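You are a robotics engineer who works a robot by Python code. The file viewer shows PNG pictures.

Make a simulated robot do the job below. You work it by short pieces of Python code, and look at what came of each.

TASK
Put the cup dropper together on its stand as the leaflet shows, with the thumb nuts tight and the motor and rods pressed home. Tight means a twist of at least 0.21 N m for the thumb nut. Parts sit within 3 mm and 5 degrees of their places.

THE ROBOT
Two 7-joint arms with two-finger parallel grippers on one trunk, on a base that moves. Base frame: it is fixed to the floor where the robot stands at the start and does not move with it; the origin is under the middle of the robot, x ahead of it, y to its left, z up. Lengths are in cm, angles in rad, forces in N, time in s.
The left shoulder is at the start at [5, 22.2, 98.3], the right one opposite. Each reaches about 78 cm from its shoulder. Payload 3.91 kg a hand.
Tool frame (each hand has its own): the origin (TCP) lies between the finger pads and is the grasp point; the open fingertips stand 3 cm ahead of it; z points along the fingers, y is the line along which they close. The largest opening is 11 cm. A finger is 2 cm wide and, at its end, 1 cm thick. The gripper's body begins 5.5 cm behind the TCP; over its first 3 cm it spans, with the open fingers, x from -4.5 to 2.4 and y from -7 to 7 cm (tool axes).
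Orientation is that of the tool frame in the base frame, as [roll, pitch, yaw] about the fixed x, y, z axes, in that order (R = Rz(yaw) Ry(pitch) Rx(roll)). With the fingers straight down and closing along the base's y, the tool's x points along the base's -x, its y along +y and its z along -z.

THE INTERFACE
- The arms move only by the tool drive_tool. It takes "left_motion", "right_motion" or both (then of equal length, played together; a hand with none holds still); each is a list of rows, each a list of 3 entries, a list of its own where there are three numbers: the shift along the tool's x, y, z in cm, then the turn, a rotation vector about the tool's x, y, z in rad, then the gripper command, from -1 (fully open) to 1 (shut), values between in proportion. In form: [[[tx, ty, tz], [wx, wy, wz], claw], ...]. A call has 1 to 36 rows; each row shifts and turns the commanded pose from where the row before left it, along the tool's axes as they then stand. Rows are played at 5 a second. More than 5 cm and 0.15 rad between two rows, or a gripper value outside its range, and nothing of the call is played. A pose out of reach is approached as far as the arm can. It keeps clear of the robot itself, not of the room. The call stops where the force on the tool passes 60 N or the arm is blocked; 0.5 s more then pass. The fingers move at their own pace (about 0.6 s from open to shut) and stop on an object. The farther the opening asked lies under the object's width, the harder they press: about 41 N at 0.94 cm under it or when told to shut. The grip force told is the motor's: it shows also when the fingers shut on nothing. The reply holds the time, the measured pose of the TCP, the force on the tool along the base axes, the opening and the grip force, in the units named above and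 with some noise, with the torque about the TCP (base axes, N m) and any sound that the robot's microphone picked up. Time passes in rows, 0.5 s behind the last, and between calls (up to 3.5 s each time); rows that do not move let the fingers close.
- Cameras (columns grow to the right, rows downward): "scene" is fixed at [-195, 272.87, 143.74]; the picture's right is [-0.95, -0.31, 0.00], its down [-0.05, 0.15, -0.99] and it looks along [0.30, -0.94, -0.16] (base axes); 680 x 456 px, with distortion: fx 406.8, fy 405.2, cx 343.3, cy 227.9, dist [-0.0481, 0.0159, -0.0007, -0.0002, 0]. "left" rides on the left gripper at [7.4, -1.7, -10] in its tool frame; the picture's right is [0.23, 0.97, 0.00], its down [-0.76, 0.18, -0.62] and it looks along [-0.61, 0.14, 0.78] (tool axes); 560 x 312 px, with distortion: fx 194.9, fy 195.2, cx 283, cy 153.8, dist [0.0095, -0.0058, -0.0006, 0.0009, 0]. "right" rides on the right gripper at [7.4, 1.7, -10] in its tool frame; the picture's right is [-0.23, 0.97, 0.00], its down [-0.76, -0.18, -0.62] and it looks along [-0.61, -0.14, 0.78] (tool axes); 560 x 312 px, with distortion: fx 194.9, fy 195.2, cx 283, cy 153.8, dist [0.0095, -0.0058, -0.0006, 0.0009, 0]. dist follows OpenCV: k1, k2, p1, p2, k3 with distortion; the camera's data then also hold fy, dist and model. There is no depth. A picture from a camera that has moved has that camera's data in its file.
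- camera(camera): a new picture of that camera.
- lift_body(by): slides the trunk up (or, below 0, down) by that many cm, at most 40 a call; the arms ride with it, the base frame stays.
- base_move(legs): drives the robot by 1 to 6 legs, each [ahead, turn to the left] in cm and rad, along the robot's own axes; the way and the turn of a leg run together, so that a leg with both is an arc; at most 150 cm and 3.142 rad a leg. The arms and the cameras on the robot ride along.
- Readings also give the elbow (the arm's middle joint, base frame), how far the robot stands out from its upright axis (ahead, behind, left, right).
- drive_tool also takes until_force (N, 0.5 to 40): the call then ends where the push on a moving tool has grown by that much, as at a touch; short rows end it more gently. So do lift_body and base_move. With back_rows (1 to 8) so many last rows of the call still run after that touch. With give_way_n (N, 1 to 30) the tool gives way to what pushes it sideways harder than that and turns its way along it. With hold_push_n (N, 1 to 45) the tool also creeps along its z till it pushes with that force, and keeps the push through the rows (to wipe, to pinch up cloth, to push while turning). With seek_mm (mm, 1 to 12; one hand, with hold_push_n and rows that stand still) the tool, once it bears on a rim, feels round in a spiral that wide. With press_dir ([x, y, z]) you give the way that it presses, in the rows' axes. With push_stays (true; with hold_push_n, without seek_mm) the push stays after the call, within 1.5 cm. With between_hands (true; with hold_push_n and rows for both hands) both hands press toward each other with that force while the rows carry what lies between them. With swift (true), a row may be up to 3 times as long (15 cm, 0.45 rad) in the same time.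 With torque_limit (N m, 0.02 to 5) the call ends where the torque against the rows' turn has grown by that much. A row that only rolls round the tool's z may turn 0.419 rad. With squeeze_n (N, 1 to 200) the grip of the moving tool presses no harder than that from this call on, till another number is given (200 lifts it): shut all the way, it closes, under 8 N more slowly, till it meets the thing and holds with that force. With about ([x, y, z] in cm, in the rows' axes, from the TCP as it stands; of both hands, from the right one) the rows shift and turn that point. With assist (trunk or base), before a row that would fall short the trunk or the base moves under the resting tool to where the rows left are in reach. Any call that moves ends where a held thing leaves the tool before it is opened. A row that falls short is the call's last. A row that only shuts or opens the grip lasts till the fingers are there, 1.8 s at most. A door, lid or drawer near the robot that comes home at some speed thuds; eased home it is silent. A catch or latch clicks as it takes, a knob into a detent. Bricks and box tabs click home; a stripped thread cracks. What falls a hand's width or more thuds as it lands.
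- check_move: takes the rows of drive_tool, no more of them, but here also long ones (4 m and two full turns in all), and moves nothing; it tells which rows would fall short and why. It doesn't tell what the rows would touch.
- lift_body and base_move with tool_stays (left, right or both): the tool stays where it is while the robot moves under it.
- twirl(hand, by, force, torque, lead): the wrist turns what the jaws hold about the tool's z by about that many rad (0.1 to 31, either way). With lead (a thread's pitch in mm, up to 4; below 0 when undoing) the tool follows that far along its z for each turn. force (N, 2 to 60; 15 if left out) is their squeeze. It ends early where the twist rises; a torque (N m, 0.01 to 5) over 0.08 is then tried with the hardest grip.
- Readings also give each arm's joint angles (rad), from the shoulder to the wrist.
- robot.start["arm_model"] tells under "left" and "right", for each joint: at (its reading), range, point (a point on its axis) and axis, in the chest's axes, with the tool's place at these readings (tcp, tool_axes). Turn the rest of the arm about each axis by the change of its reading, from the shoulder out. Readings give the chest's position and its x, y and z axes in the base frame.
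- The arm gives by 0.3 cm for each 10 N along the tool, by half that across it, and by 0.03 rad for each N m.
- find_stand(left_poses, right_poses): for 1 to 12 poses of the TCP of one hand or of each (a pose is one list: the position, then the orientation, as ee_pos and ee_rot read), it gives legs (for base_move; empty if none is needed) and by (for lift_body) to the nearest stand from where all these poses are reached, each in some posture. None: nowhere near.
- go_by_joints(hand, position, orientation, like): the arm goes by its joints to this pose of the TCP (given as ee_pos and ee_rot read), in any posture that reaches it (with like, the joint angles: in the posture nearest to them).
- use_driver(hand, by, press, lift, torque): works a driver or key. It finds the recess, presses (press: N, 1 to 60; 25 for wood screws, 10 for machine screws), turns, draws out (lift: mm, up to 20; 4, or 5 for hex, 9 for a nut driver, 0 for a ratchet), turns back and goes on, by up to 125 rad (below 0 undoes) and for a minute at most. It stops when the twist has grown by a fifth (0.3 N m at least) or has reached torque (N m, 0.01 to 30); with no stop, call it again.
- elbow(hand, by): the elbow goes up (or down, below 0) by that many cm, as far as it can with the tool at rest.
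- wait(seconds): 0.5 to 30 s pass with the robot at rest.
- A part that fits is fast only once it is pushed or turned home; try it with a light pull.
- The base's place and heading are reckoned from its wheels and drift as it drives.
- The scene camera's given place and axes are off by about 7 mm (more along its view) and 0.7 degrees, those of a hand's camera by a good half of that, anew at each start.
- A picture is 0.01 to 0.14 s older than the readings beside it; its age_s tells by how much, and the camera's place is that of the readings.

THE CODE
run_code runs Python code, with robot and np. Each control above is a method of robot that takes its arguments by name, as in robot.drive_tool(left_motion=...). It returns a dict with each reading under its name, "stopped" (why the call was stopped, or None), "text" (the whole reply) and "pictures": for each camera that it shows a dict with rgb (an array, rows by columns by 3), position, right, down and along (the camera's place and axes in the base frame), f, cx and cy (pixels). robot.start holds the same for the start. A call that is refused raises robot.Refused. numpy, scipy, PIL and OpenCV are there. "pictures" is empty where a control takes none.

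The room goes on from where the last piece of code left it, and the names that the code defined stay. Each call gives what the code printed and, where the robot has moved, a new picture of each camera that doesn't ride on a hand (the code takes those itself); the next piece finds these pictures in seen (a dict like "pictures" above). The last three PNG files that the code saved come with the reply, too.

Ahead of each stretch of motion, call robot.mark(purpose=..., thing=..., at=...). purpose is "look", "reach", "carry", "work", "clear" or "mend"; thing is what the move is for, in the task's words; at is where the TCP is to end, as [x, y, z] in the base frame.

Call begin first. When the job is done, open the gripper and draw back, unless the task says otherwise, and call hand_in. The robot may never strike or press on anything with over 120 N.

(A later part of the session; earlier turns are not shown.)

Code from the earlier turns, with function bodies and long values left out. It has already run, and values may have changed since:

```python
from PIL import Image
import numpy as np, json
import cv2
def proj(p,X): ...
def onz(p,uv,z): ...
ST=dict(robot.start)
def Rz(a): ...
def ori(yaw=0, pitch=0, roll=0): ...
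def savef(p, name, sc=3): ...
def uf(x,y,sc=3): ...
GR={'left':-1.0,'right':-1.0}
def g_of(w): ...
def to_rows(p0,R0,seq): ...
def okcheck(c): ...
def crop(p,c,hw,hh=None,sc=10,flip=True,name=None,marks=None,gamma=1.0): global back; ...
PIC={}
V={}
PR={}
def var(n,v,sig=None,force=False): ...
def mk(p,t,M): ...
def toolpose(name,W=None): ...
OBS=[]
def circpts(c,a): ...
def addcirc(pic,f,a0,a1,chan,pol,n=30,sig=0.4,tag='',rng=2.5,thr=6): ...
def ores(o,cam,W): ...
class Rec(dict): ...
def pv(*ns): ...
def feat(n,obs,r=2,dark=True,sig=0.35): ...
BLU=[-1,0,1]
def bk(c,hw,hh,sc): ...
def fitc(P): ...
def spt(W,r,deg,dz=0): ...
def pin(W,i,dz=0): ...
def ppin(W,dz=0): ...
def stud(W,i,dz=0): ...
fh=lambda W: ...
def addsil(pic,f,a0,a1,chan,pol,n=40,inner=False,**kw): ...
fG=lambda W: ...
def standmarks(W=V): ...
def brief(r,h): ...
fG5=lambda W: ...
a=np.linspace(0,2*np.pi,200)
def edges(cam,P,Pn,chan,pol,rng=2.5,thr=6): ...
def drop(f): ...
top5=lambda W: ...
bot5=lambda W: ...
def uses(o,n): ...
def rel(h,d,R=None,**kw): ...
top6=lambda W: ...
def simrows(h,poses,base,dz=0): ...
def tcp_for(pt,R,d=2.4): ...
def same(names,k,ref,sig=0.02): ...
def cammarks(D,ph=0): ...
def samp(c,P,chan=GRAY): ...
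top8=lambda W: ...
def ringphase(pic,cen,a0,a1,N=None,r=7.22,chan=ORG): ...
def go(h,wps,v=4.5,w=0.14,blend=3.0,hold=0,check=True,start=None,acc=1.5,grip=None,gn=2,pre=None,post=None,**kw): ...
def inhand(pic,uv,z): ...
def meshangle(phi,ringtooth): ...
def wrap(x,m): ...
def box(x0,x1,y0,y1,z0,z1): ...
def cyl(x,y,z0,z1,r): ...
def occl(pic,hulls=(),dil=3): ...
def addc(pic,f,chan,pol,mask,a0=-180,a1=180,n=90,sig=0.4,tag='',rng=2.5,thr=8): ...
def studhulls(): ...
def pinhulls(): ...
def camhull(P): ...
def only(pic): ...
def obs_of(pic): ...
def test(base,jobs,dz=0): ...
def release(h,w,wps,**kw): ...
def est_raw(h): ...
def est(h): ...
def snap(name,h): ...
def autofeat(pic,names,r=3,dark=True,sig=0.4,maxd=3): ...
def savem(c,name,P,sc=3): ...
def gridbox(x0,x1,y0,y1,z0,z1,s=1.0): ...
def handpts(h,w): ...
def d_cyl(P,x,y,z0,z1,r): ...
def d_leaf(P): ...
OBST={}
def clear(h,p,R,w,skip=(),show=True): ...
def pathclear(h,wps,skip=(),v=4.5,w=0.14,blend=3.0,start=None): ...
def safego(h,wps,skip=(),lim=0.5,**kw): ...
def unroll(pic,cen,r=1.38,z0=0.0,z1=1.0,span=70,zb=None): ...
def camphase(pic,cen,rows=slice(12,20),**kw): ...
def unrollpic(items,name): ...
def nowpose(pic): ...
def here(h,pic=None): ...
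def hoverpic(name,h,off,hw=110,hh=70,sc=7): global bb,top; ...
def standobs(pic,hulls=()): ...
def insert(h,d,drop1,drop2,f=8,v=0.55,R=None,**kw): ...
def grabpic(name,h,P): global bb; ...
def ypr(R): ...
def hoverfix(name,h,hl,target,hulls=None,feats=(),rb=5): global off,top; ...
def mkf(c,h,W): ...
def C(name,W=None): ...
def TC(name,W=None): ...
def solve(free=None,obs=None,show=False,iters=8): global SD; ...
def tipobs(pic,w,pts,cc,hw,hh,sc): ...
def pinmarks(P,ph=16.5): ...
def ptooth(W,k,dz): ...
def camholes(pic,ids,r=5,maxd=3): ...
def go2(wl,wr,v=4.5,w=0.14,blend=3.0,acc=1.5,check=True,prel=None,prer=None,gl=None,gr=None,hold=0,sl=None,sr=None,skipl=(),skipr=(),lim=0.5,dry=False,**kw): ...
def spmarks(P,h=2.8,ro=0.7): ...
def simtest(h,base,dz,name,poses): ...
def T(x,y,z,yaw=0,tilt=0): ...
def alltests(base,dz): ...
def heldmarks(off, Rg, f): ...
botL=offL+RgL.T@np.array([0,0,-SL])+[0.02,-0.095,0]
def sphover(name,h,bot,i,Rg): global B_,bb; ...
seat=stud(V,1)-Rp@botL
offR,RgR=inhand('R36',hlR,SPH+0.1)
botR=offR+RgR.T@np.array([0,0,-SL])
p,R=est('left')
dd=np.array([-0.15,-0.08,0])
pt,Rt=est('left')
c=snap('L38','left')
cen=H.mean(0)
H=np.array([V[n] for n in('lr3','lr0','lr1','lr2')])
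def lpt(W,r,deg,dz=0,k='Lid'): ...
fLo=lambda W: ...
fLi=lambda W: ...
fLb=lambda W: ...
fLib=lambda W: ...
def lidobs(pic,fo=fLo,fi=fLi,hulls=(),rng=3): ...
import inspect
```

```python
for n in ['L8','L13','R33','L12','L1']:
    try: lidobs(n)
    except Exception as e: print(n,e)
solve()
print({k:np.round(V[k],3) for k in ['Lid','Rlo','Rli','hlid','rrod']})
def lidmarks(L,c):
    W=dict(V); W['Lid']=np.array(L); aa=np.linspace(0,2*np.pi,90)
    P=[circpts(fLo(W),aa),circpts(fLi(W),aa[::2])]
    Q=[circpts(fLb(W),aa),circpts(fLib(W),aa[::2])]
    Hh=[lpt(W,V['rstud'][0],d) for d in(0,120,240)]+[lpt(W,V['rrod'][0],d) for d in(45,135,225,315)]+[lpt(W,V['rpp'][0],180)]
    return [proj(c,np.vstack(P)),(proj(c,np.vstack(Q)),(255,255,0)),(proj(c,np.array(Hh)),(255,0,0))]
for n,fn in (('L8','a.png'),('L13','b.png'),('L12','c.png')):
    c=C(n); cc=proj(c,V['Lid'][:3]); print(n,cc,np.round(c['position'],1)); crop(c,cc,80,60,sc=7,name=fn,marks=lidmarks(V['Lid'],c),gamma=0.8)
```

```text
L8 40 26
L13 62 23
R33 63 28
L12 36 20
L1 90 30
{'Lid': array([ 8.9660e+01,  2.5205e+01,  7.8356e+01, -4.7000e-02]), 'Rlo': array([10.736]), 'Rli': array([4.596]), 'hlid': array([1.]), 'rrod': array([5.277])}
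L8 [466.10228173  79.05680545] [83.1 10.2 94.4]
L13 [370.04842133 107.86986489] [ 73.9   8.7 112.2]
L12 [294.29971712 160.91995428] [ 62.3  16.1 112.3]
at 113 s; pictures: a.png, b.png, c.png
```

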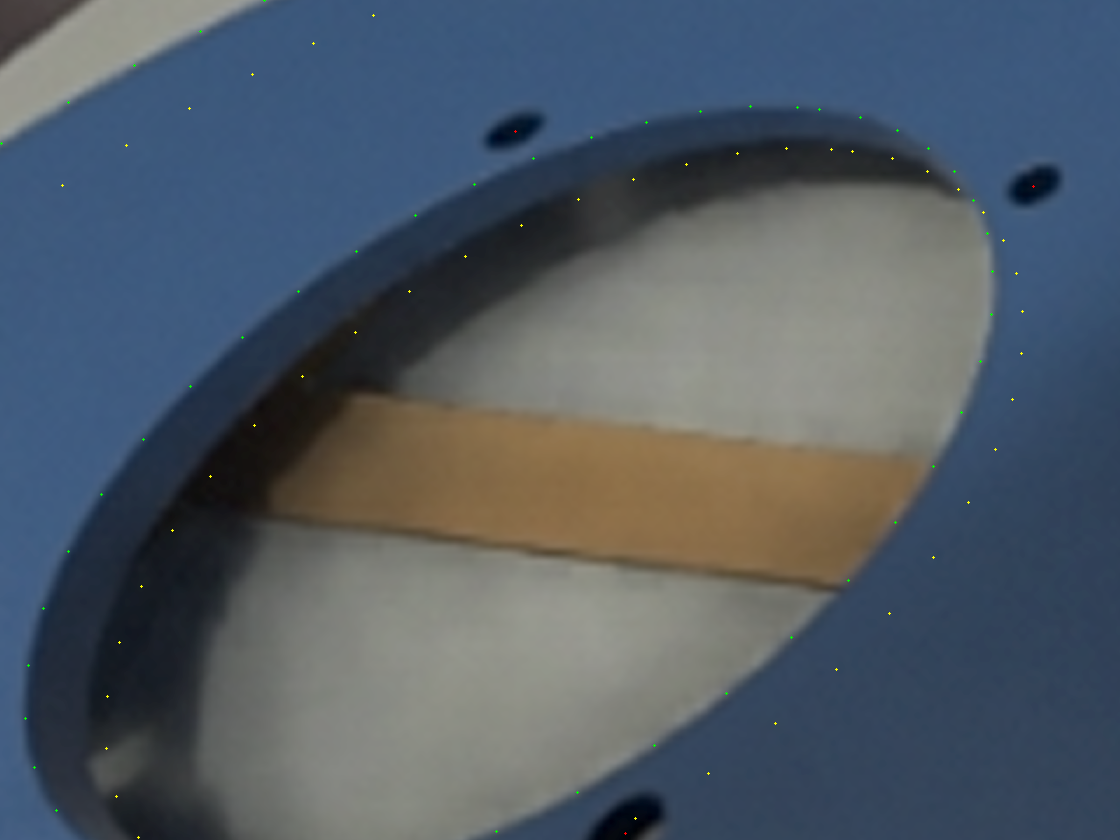

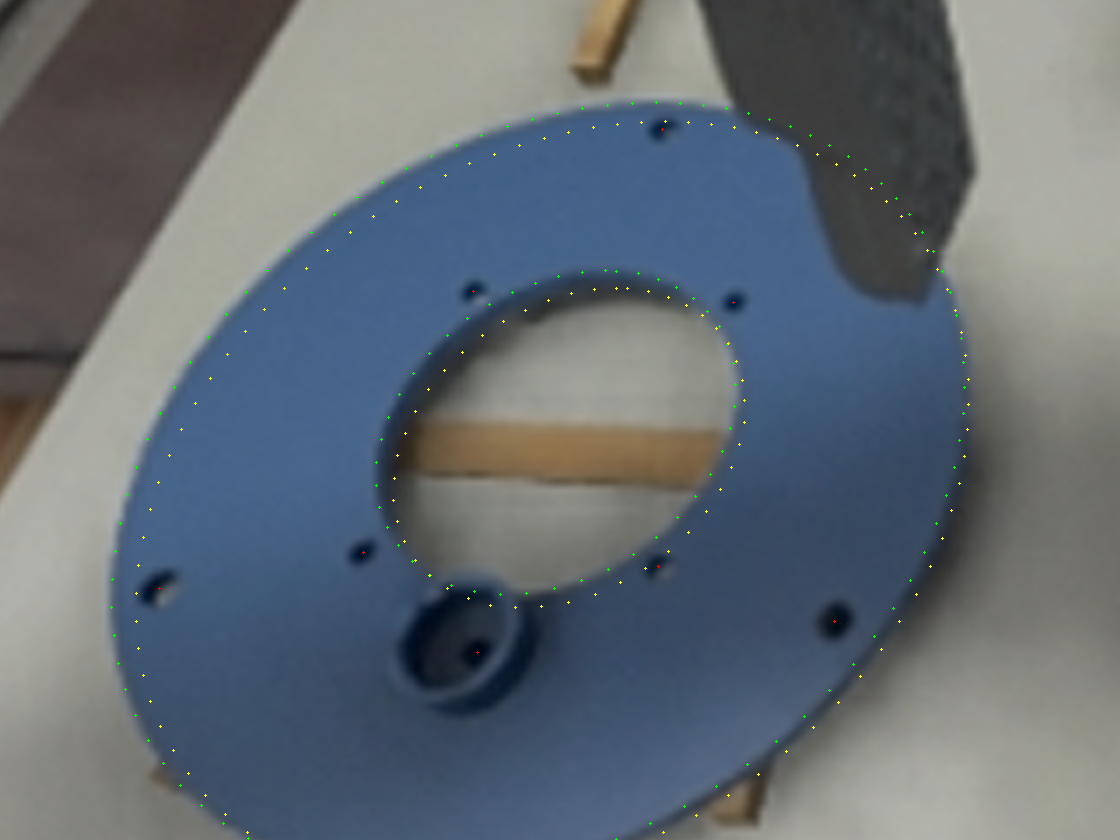

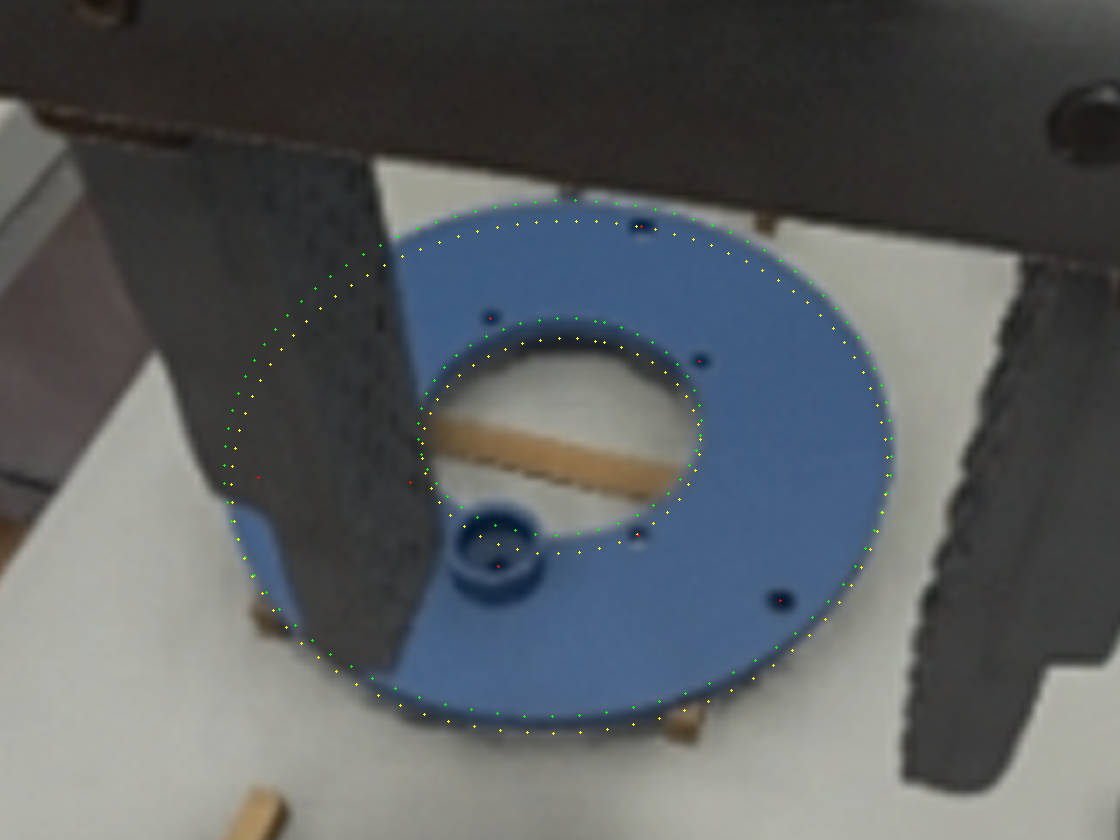

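```python
V['hlid'][0]=0.8; PR['hlid']=(np.array([0.8]),np.array([0.03]))
# crossbar edges
b8=bk(proj(C('L8'),V['Lid'][:3]),80,60,7); b13=bk(proj(C('L13'),V['Lid'][:3]),80,60,7); b12=bk(proj(C('L12'),V['Lid'][:3]),80,60,7)
for z in (76.05,76.3,76.6,77,77.5):
    print(z,'L8',np.round(onz(C('L8'),b8(600,420),z),2)[:2],np.round(onz(C('L8'),b8(600,553),z),2)[:2],'L13',np.round(onz(C('L13'),b13(560,424),z),2)[:2],np.round(onz(C('L13'),b13(560,481),z),2)[:2],'L12',np.round(onz(C('L12'),b12(560,440),z),2)[:2],np.round(onz(C('L12'),b12(560,474),z),2)[:2])
for q in((265,620),(683,730),(570,190),(765,222)): print(np.round(onz(C('L12'),b12(*q),76.3),1))
print(np.round(ST['left_joint angles'],2),np.round(ST['right_joint angles'],2))
print([ (j['range']) for j in robot.start['arm_model']['left']['joints']] if 'joints' in robot.start['arm_model']['left'] else robot.start['arm_model']['left'].keys())
```

```text
76.05 L8 [90.64 26.83] [88.99 25.63] L13 [90.59 26.27] [88.91 25.79] L12 [90.63 25.57] [89.21 25.17]
76.3 L8 [90.53 26.6 ] [88.91 25.42] L13 [90.48 26.15] [88.81 25.68] L12 [90.44 25.5 ] [89.02 25.11]
76.6 L8 [90.41 26.33] [88.81 25.17] L13 [90.34 26.01] [88.68 25.54] L12 [90.2  25.42] [88.8  25.04]
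77 L8 [90.25 25.97] [88.68 24.83] L13 [90.16 25.81] [88.52 25.35] L12 [89.89 25.32] [88.5  24.94]
77.5 L8 [90.04 25.51] [88.52 24.41] L13 [89.93 25.57] [88.31 25.11] L12 [89.5  25.19] [88.13 24.81]
[81.4 32.5 76.3]
[80.7 19.1 76.3]
[103.   28.5  76.3]
[102.9  20.6  76.3]
[ 2.37  0.17 -1.82  1.92 -1.03  1.27 -1.53] [ 2.03  1.43 -2.05  1.72 -1.52  1.55 -2.56]
dict_keys(['at', 'range', 'point', 'axis', 'slides', 'tcp', 'tool_axes'])
at 113 s; pictures: none, as the robot has not moved
```

```python
print(np.round(robot.start['arm_model']['left']['range'],2)); print(np.round(robot.start['arm_model']['right']['range'],2))
def lidgrip(k,beta,dz,pitch=0):
    L=V[k]; rg=(10.736+4.486)/2; an=np.degrees(L[3])+beta; R=ori(an-90,pitch); pt=np.array([L[0]+rg*np.cos(np.radians(an)),L[1]+rg*np.sin(np.radians(an)),L[2]+dz]); return tcp_for(pt,R,2.9),R
def chk(h,poses):
    p0,R0=est(h); c=robot.check_move(**{h+'_motion':to_rows(p0,R0,[(p,R,0) for p,R in poses])}); return 'ok' if okcheck(c) else c['text'][:260]
pl,Rl=est('left')
for beta in (108,115,125,135):
  for pit in (0,10):
    g,Rg=lidgrip('Lid',beta,-1.1,pit); q,Rq=lidgrip('S',beta,3.7-1.1,pit)
    print(beta,pit,np.round(g,1),np.round(q,1),chk('left',[(pl+[0,0,6],Rl),(g+[0,0,14],Rg),(g+[0,0,4],Rg),(g,Rg),(g+[0,0,10],Rg),(g+[-5,-3,19],Rg),(q+[0,0,4],Rq),(q,Rq)]))
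```

```text
[[-1.15  2.97]
 [-0.4   2.57]
 [-2.57  2.57]
 [ 0.03  2.51]
 [-2.86  2.86]
 [-2.01  2.01]
 [-3.    3.  ]]
[[-1.15  2.97]
 [-0.4   2.57]
 [-2.57  2.57]
 [ 0.03  2.51]
 [-2.86  2.86]
 [-2.01  2.01]
 [-3.    3.  ]]
108 0 [87.6 32.5 80.2] [67.8  3.5 94.9] ok
108 10 [87.2 32.4 80.1] [67.3  3.4 94.8] ok
115 0 [86.8 32.2 80.2] [66.9  3.2 94.9] ok
115 10 [86.3 32.1 80.1] [66.5  3.  94.8] ok
125 0 [85.6 31.6 80.2] [65.7  2.6 94.9] ok
125 10 [85.2 31.4 80.1] [65.3  2.3 94.8] ok
135 0 [84.5 30.8 80.2] [64.7  1.8 94.9] ok
135 10 [84.2 30.5 80.1] [64.3  1.5 94.8] ok
at 113 s; pictures: scene
```

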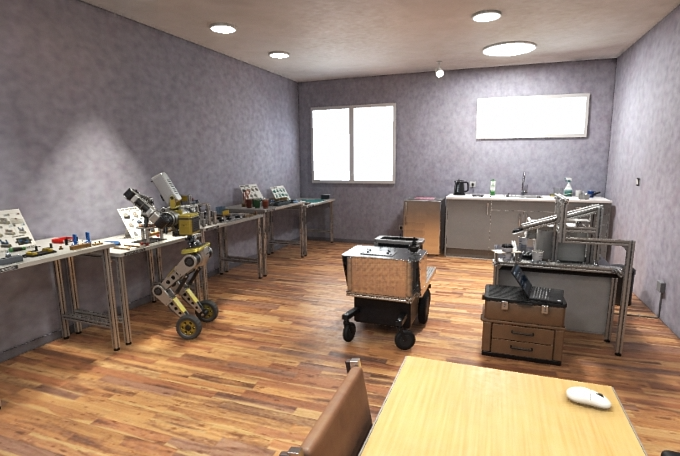

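```python
s1=stud(V,1); OBST['spB']=(s1[0],s1[1],89,92.4,0.7)
pl,Rl=est('left'); pr,Rr=est('right')
botR2=botR+np.array([-0.08,0,0])
g,Rg=lidgrip('Lid',108,-1.1,0)
Rs2=Rz(30-ypr(Rr)[0])@RgR; print(np.round(ypr(Rs2),1),np.round(ypr(Rr),1),np.round(ypr(RgR),1))
s2=stud(V,2); tgt=s2+[0,0,5.28+0.7]-Rs2@botR2; print(tgt)
o=g_of(1.95); o8=g_of(8.6)
wl=[(pl+[0,0,5.5],Rl,o),(pl+[3,7,7.5],None,o),(g+[-3,-3,12],Rg,o8),(g+[0,0,3.6],Rg,o8)]
wr=[(pr+[0,0,4],Rr,1),(pr+[-4,2,16],Rr,1),(tgt+[2,-9,3],Rs2,1),(tgt+[0,0,1.6],Rs2,1),(tgt,Rs2,1)]
GRold=dict(GR); GR['left']=o
go2(wl,wr,v=4.0,prel=[[[0,0,0],[0,0,0],o]]*2,acc=2.5,hold=1,skipl=('spB','stud1'),dry=True)
GR.update(GRold)
```

```text
[30.  -0.5 -0.4] [-4.1 -0.5 -0.4] [-4.1 -0.5 -0.4]
[ 64.62656252 -11.87593503  99.94565091]
left clear [(0.53, 'camA'), (1.68, 'plate'), (2.56, 'lid'), (3.22, 'camB'), (4.68, 'pinion')]
right clear [(1.48, 'rod1'), (1.62, 'rod2'), (1.66, 'rod0'), (2.2, 'stud2'), (2.28, 'table')]
hands apart 43.3 rows 18
every row is in reach
at 113 s; pictures: scene
```

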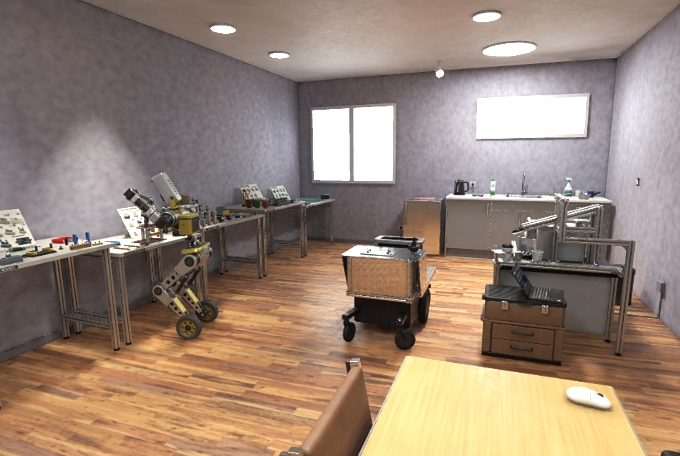

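```python
robot.mark(purpose='carry',thing='third spacer to its stud (left hand lets go and reaches for the lid)',at=[float(x) for x in tgt])
GR['left']=o
r=go2(wl,wr,v=4.0,prel=[[[0,0,0],[0,0,0],o]]*2,acc=2.5,hold=1,skipl=('spB','stud1'))
snap('L39','left'); lidobs('L39'); autofeat('L39',['lh0','lh1','lh2','lr0','lr1','lr2','lr3'],r=5,maxd=3)
d=sphover('R39','right',botR2,2,Rs2)
savem('L39','b.png') if False else None
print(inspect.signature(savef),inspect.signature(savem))
```

```text
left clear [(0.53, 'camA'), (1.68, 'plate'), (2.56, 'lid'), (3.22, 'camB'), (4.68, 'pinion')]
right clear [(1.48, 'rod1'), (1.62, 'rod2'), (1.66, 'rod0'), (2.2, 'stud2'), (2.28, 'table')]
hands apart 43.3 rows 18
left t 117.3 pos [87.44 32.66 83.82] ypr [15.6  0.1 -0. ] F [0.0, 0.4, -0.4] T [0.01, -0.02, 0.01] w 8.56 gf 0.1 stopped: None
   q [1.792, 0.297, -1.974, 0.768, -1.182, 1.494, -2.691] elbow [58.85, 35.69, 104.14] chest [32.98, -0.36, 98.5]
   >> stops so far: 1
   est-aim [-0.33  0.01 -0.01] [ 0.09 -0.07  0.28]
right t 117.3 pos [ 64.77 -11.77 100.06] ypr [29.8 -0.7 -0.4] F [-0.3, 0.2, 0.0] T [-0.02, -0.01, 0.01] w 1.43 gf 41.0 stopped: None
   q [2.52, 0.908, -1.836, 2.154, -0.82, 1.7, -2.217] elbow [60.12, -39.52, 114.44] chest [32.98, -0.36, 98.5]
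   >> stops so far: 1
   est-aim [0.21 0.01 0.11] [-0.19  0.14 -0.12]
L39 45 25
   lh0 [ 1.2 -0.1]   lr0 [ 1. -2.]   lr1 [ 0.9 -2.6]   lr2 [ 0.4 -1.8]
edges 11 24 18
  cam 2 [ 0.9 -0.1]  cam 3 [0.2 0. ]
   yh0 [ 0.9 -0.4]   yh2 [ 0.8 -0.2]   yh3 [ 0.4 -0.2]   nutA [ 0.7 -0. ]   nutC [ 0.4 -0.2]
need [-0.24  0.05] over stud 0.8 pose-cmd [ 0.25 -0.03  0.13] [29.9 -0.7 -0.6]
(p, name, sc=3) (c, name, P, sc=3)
at 117 s; pictures: scene, a.png
```

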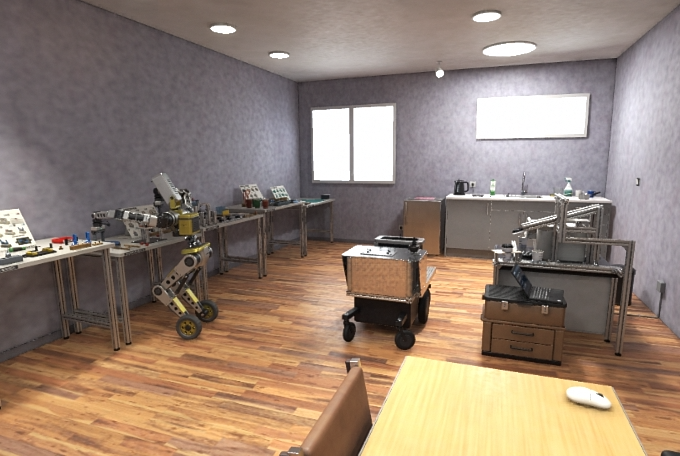

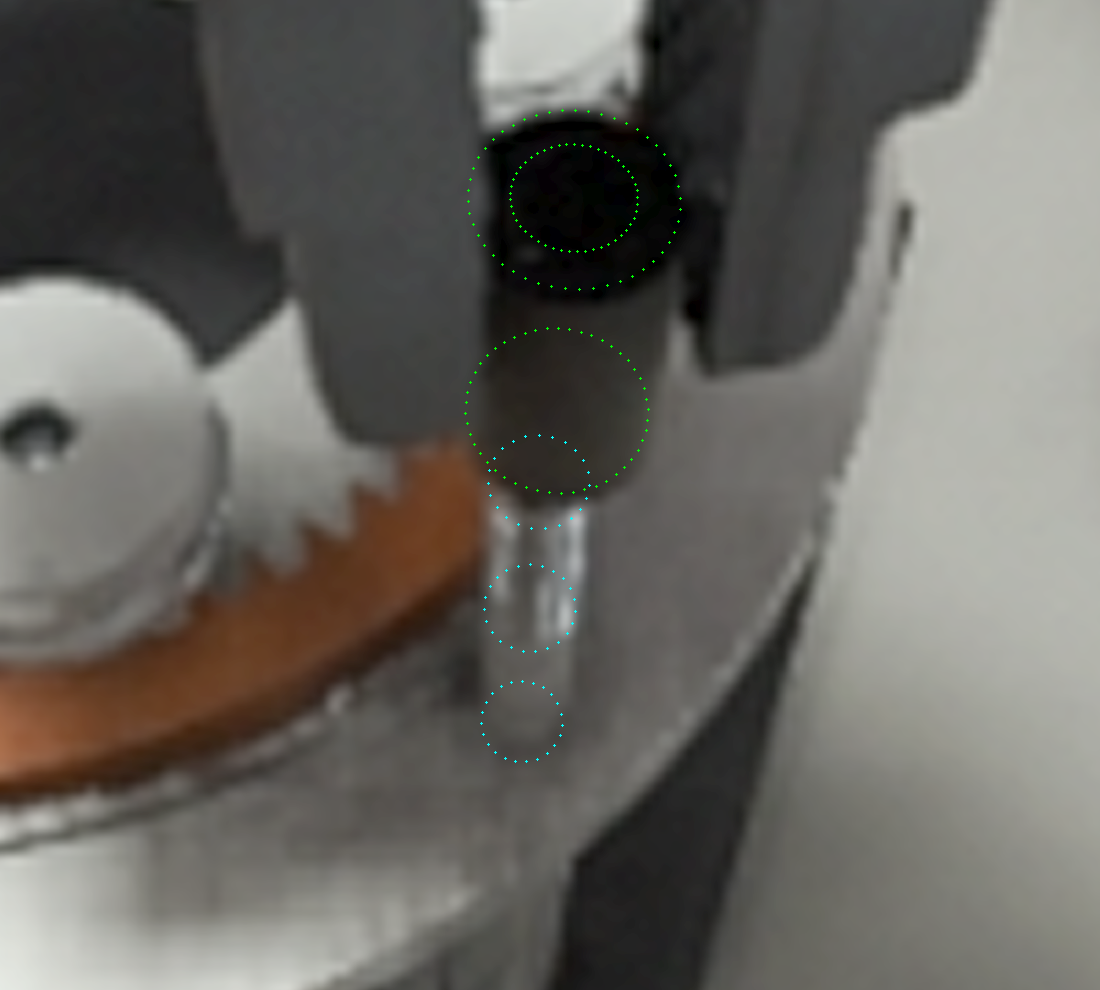

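```python
robot.mark(purpose='carry',thing='third spacer down its stud',at=[float(x) for x in est('right')[0]+[-0.18,0.05,d[2]]])
r=insert('right',(-0.18,0.05),0.55,-d[2]+0.35,v=0.6)
snap('R40','right'); pt,Rt=toolpose('R40'); print('bottom',np.round(pt+Rt@botR2-stud(V,2),2)); savef(C('R40'),'a.png')
```

```text
right t 120.8 pos [ 64.56 -11.73  93.89] ypr [29.8 -0.7 -0.4] F [-0.4, 0.0, -0.1] T [-0.02, 0.02, 0.02] w 1.41 gf 40.5 stopped: stopped in row 12 (right hand): the force on the tool changed by as much as was asked; the commanded pose now lies on the row's line, as far along as the tool got
   q [2.423, 0.948, -1.902, 2.3, -0.958, 1.564, -2.164] elbow [60.99, -40.11, 112.44] chest [32.98, -0.35, 98.56]
   >> stops so far: 1
   >> stopped in row 12 (right hand): the force on the tool changed by as much as was asked; the commanded pose now lies on the row's line, as far along as the tool got
   est-aim [-0.1  -0.03  0.35] [ 0.03  0.05 -0.03]
bottom [-0.06  0.02 -0.01]
at 121 s; pictures: scene, a.png
```

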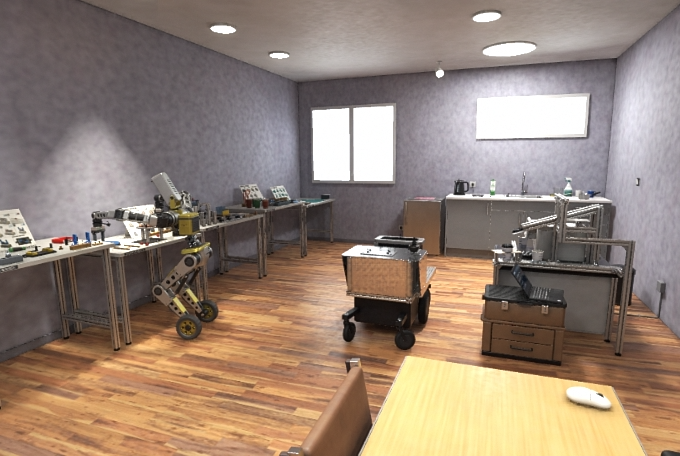

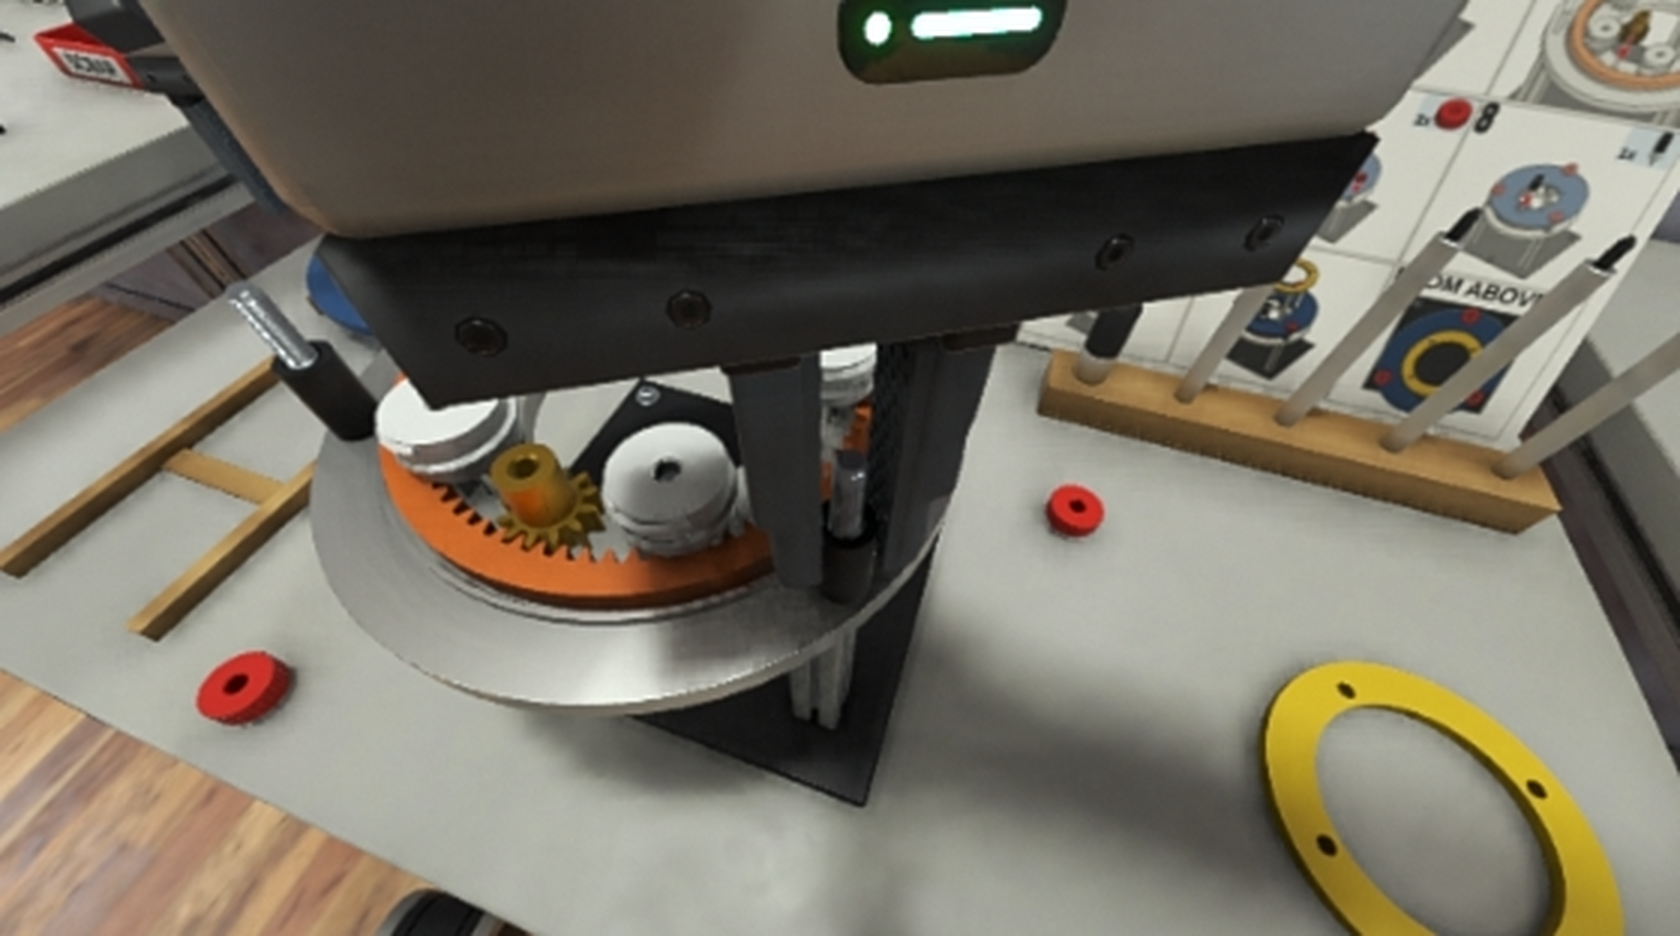

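```python
s2=stud(V,2); OBST['spC']=(s2[0],s2[1],89,92.4,0.7)
LP=np.array([V[k] for k in('lf1','lf2','lf3','lf4')]); cen=LP.mean(0); nrm=np.linalg.svd(LP-cen)[2][2]; nrm*=-np.sign(nrm[0])
ex=np.cross([0,0,1],nrm); ex/=np.linalg.norm(ex); ey=np.cross(nrm,ex); print(cen,nrm,ex,ey)
O=cen+ey*((75.8-cen[2])/ey[2])
def rect(n,u0=-26,u1=24,v0=0,v1=32,sc=30):
    u=np.arange(u0,u1,1/sc); v=np.arange(v1,v0,-1/sc); U,Vv=np.meshgrid(u,v); P=O+U[...,None]*ex+Vv[...,None]*ey
    c=C(n); uv=proj(c,P.reshape(-1,3)).reshape(*U.shape,2).astype(np.float32)
    return cv2.remap(c['rgb'],uv[...,0],uv[...,1],cv2.INTER_CUBIC)
for n in PIC:
    c=C(n); m=occl(n); P=np.array([O+u*ex+v*ey for u in(-15,-5,5,15) for v in(5,15,25)]); uv=proj(c,P)
    ok=[(0<q[0]<560 and 0<q[1]<312 and not m[int(q[1]),int(q[0])]) for q in uv]
    if sum(ok)>=3: print(n,np.array(ok).astype(int),np.round(c['position']))
```

```text
[101.60412882 -29.54414684  91.5249124 ] [-0.85445521  0.01799472  0.51921333] [-0.02105521 -0.99977831  0.        ] [ 0.51909823 -0.01093215  0.85464467]
L0 [0 0 0 0 0 0 0 0 0 1 1 1] [ 29.  14. 123.]
L1 [0 0 0 1 1 1 1 1 1 1 0 0] [ 62.  14. 123.]
R1 [1 0 0 1 0 0 1 0 0 0 0 0] [ 56. -11. 124.]
R2 [0 1 1 0 1 1 0 1 1 0 1 1] [ 82. -19. 114.]
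L5 [1 0 0 1 1 0 1 1 0 1 0 0] [ 62.   2. 110.]
L6 [0 0 0 1 1 0 1 0 0 0 0 0] [ 62.   2. 104.]
L7 [0 0 0 1 1 0 1 0 0 0 0 0] [ 62.   2. 103.]
L10 [0 0 0 0 0 0 1 1 0 1 1 1] [ 56.  -1. 106.]
L11 [0 0 0 0 0 0 1 1 0 1 1 1] [ 56.  -1. 103.]
L12 [1 1 1 1 1 0 0 0 0 0 0 0] [ 62.  16. 112.]
L13 [1 0 0 1 1 0 1 1 1 1 0 0] [ 74.   9. 112.]
L14 [1 0 0 0 0 0 1 0 0 1 0 0] [89.  3. 95.]
L22 [0 0 0 1 0 0 1 0 0 1 1 0] [ 61. -10. 105.]
L23 [0 0 0 1 0 0 1 0 0 1 1 0] [ 61. -10. 102.]
L25 [1 0 0 1 1 0 1 1 0 1 1 1] [ 62.  -3. 101.]
L26 [0 0 0 1 1 0 1 1 0 1 1 1] [62. -3. 98.]
L29 [1 1 0 1 1 1 1 0 0 1 0 0] [ 63.   9. 101.]
L30 [1 1 0 1 1 1 1 0 0 1 0 0] [ 63.   9. 100.]
L31 [1 1 1 1 1 0 0 1 0 0 0 0] [ 65.  10. 107.]
L33 [1 1 1 1 1 1 0 0 0 0 0 0] [ 62.  17. 112.]
R33 [0 1 0 1 0 0 1 1 0 1 1 0] [ 72. -10. 113.]
R34 [0 0 0 1 0 0 1 0 0 1 1 1] [ 71.  -3. 110.]
L34 [1 1 1 1 1 1 0 0 0 0 0 0] [ 62.  17. 112.]
L35 [1 1 1 1 1 1 0 0 0 0 0 0] [ 62.  17. 112.]
L36 [1 1 0 1 1 1 1 0 0 0 0 0] [ 56.   1. 108.]
L37 [1 1 0 1 1 1 0 0 0 0 0 0] [ 57.   1. 108.]
L38 [1 1 0 1 1 0 0 0 0 0 0 0] [ 56.   1. 102.]
R39 [0 0 0 1 0 0 1 0 0 1 1 1] [ 57. -14. 110.]
R40 [0 0 0 0 0 0 1 0 0 1 1 0] [ 57. -14. 104.]
at 121 s; pictures: none, as the robot has not moved
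```

```python
for n,fn in(('R2','a.png'),('L13','b.png'),('L25','c.png')): Image.fromarray(rect(n,-45,12,0,32,26)).save(fn)
```

```text
at 121 s; pictures: a.png, b.png, c.png
```

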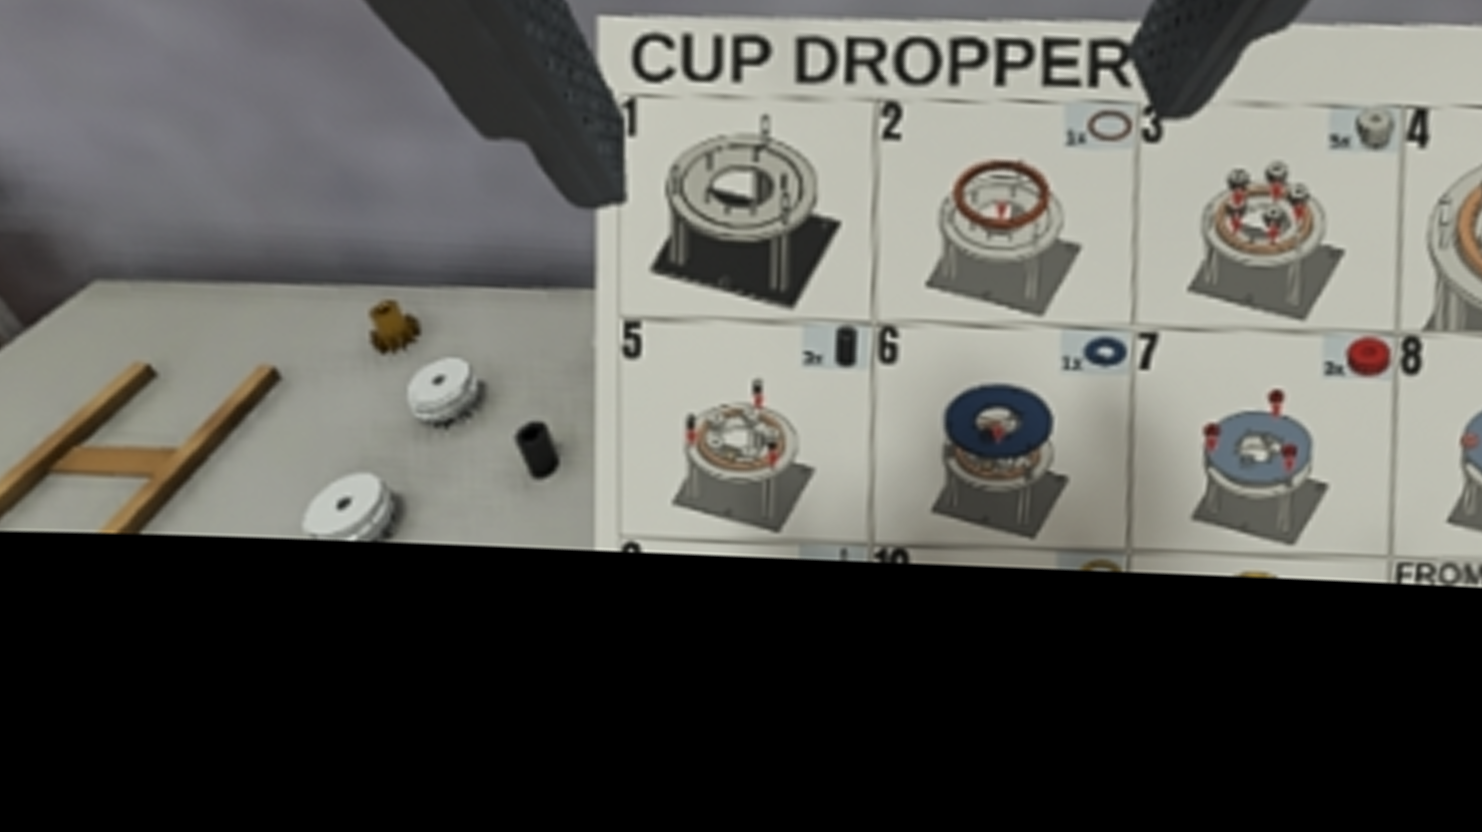

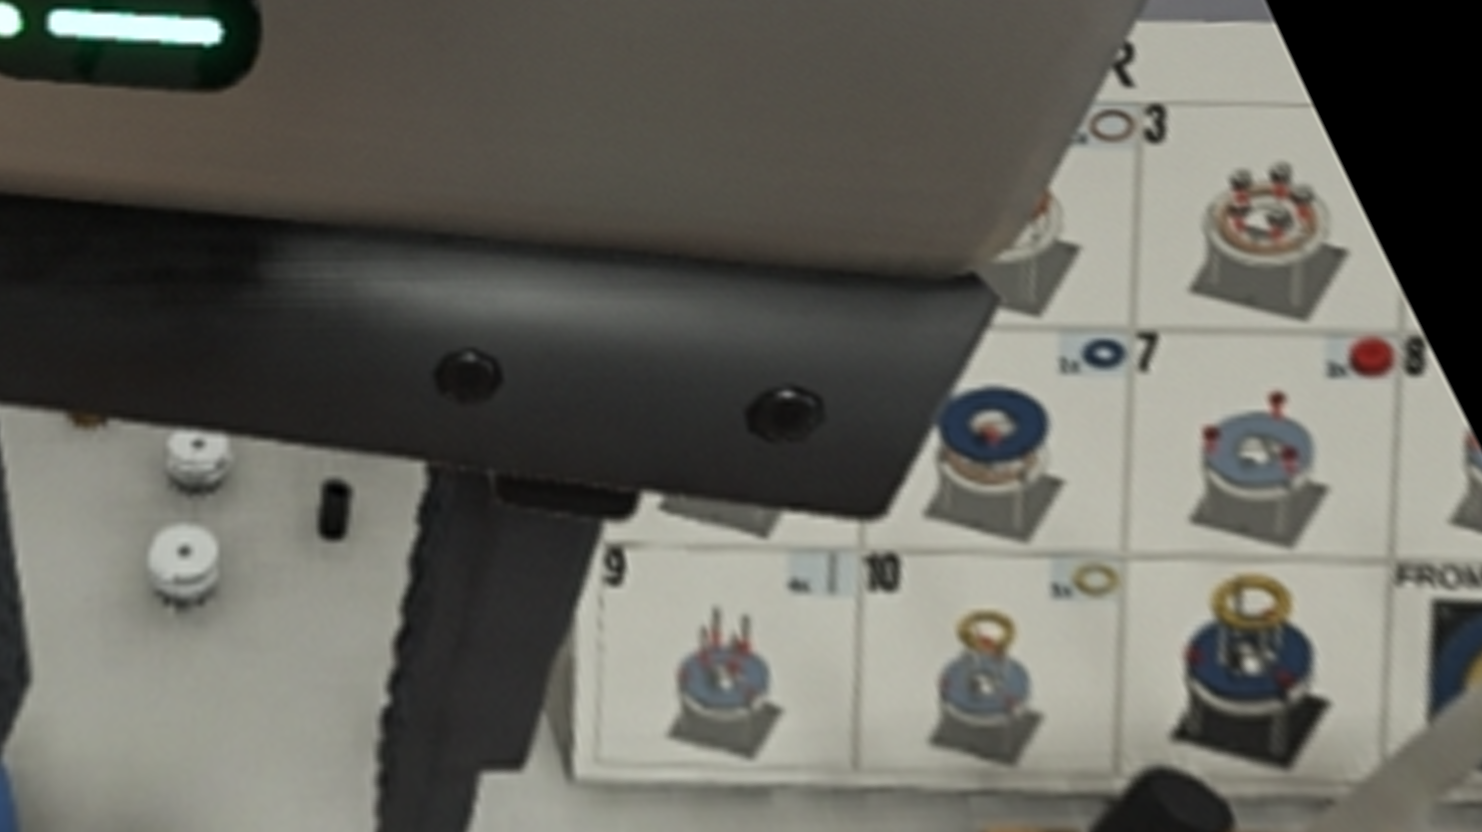

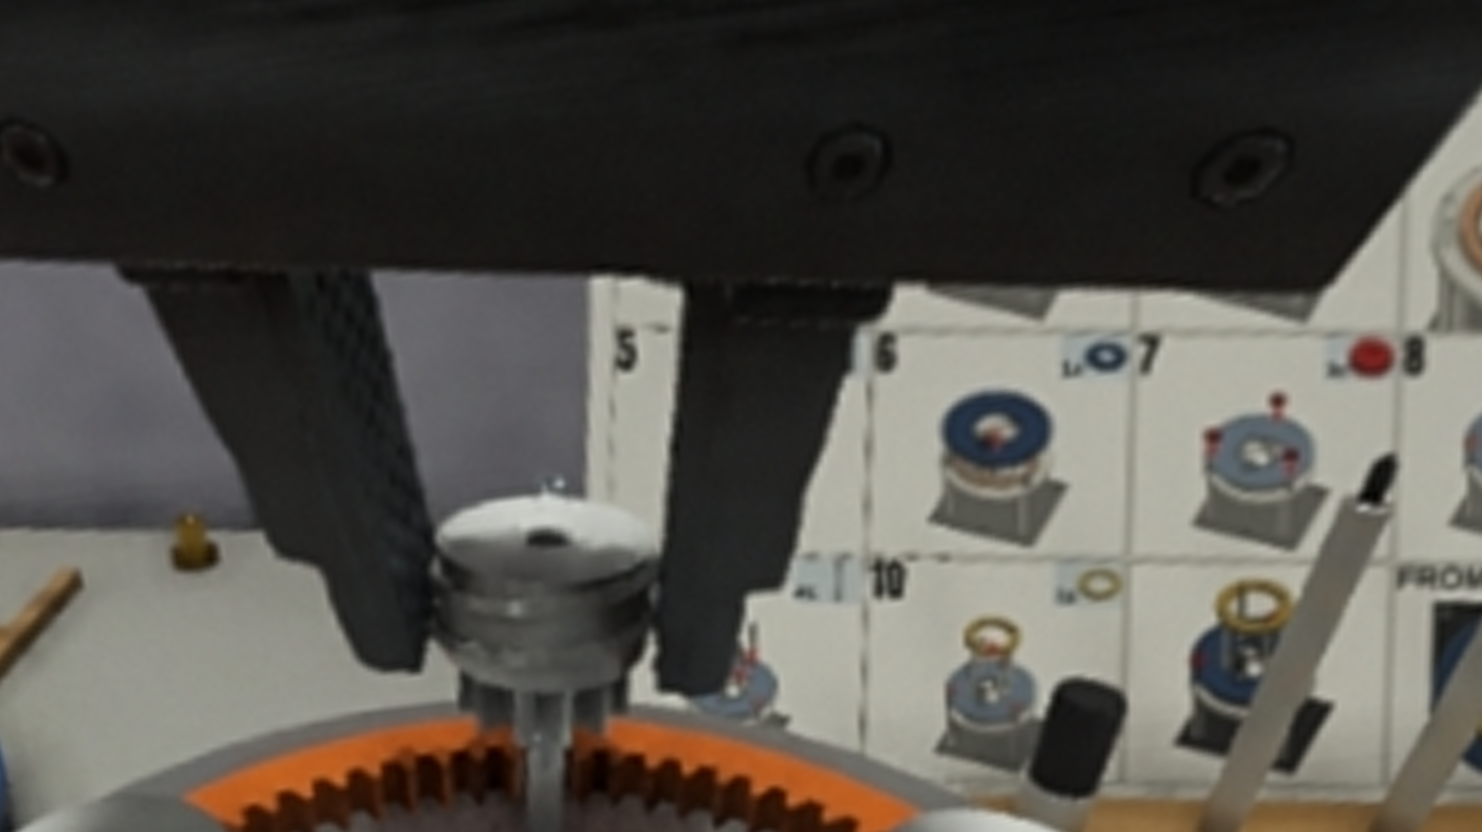

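```python
solve()
c=C('L39'); M=lidmarks(V['Lid'],c); crop(c,(280,156),280,156,sc=3,name='a.png',marks=M,gamma=0.8)
pt,Rt=toolpose('L39'); g,Rg=lidgrip('Lid',108,-1.2,0); print(np.round(pt,2),np.round(ypr(Rt),2),np.round(g,2),np.round(ypr(Rg),2),np.round(V['Lid'],3),V['Rlo'],V['Rli'])
c=C('R40'); cc=proj(c,V['nutC']); crop(c,cc,25,25,sc=16,name='b.png',marks=[proj(c,circpts([*V['nutC'],1.5],a))],gamma=0.8)
cc=proj(c,V['nutB']); crop(c,cc,25,25,sc=16,name='c.png',marks=[proj(c,circpts([*V['nutB'],1.5],a))],gamma=0.8)
```

```text
[87.44 32.53 83.78] [15.64  0.11  0.04] [87.63 32.54 80.06] [15.29 -0.    0.  ] [ 8.9636e+01  2.5195e+01  7.8363e+01 -4.7000e-02] [10.73751879] [4.58961881]
at 121 s; pictures: a.png, b.png, c.png
```

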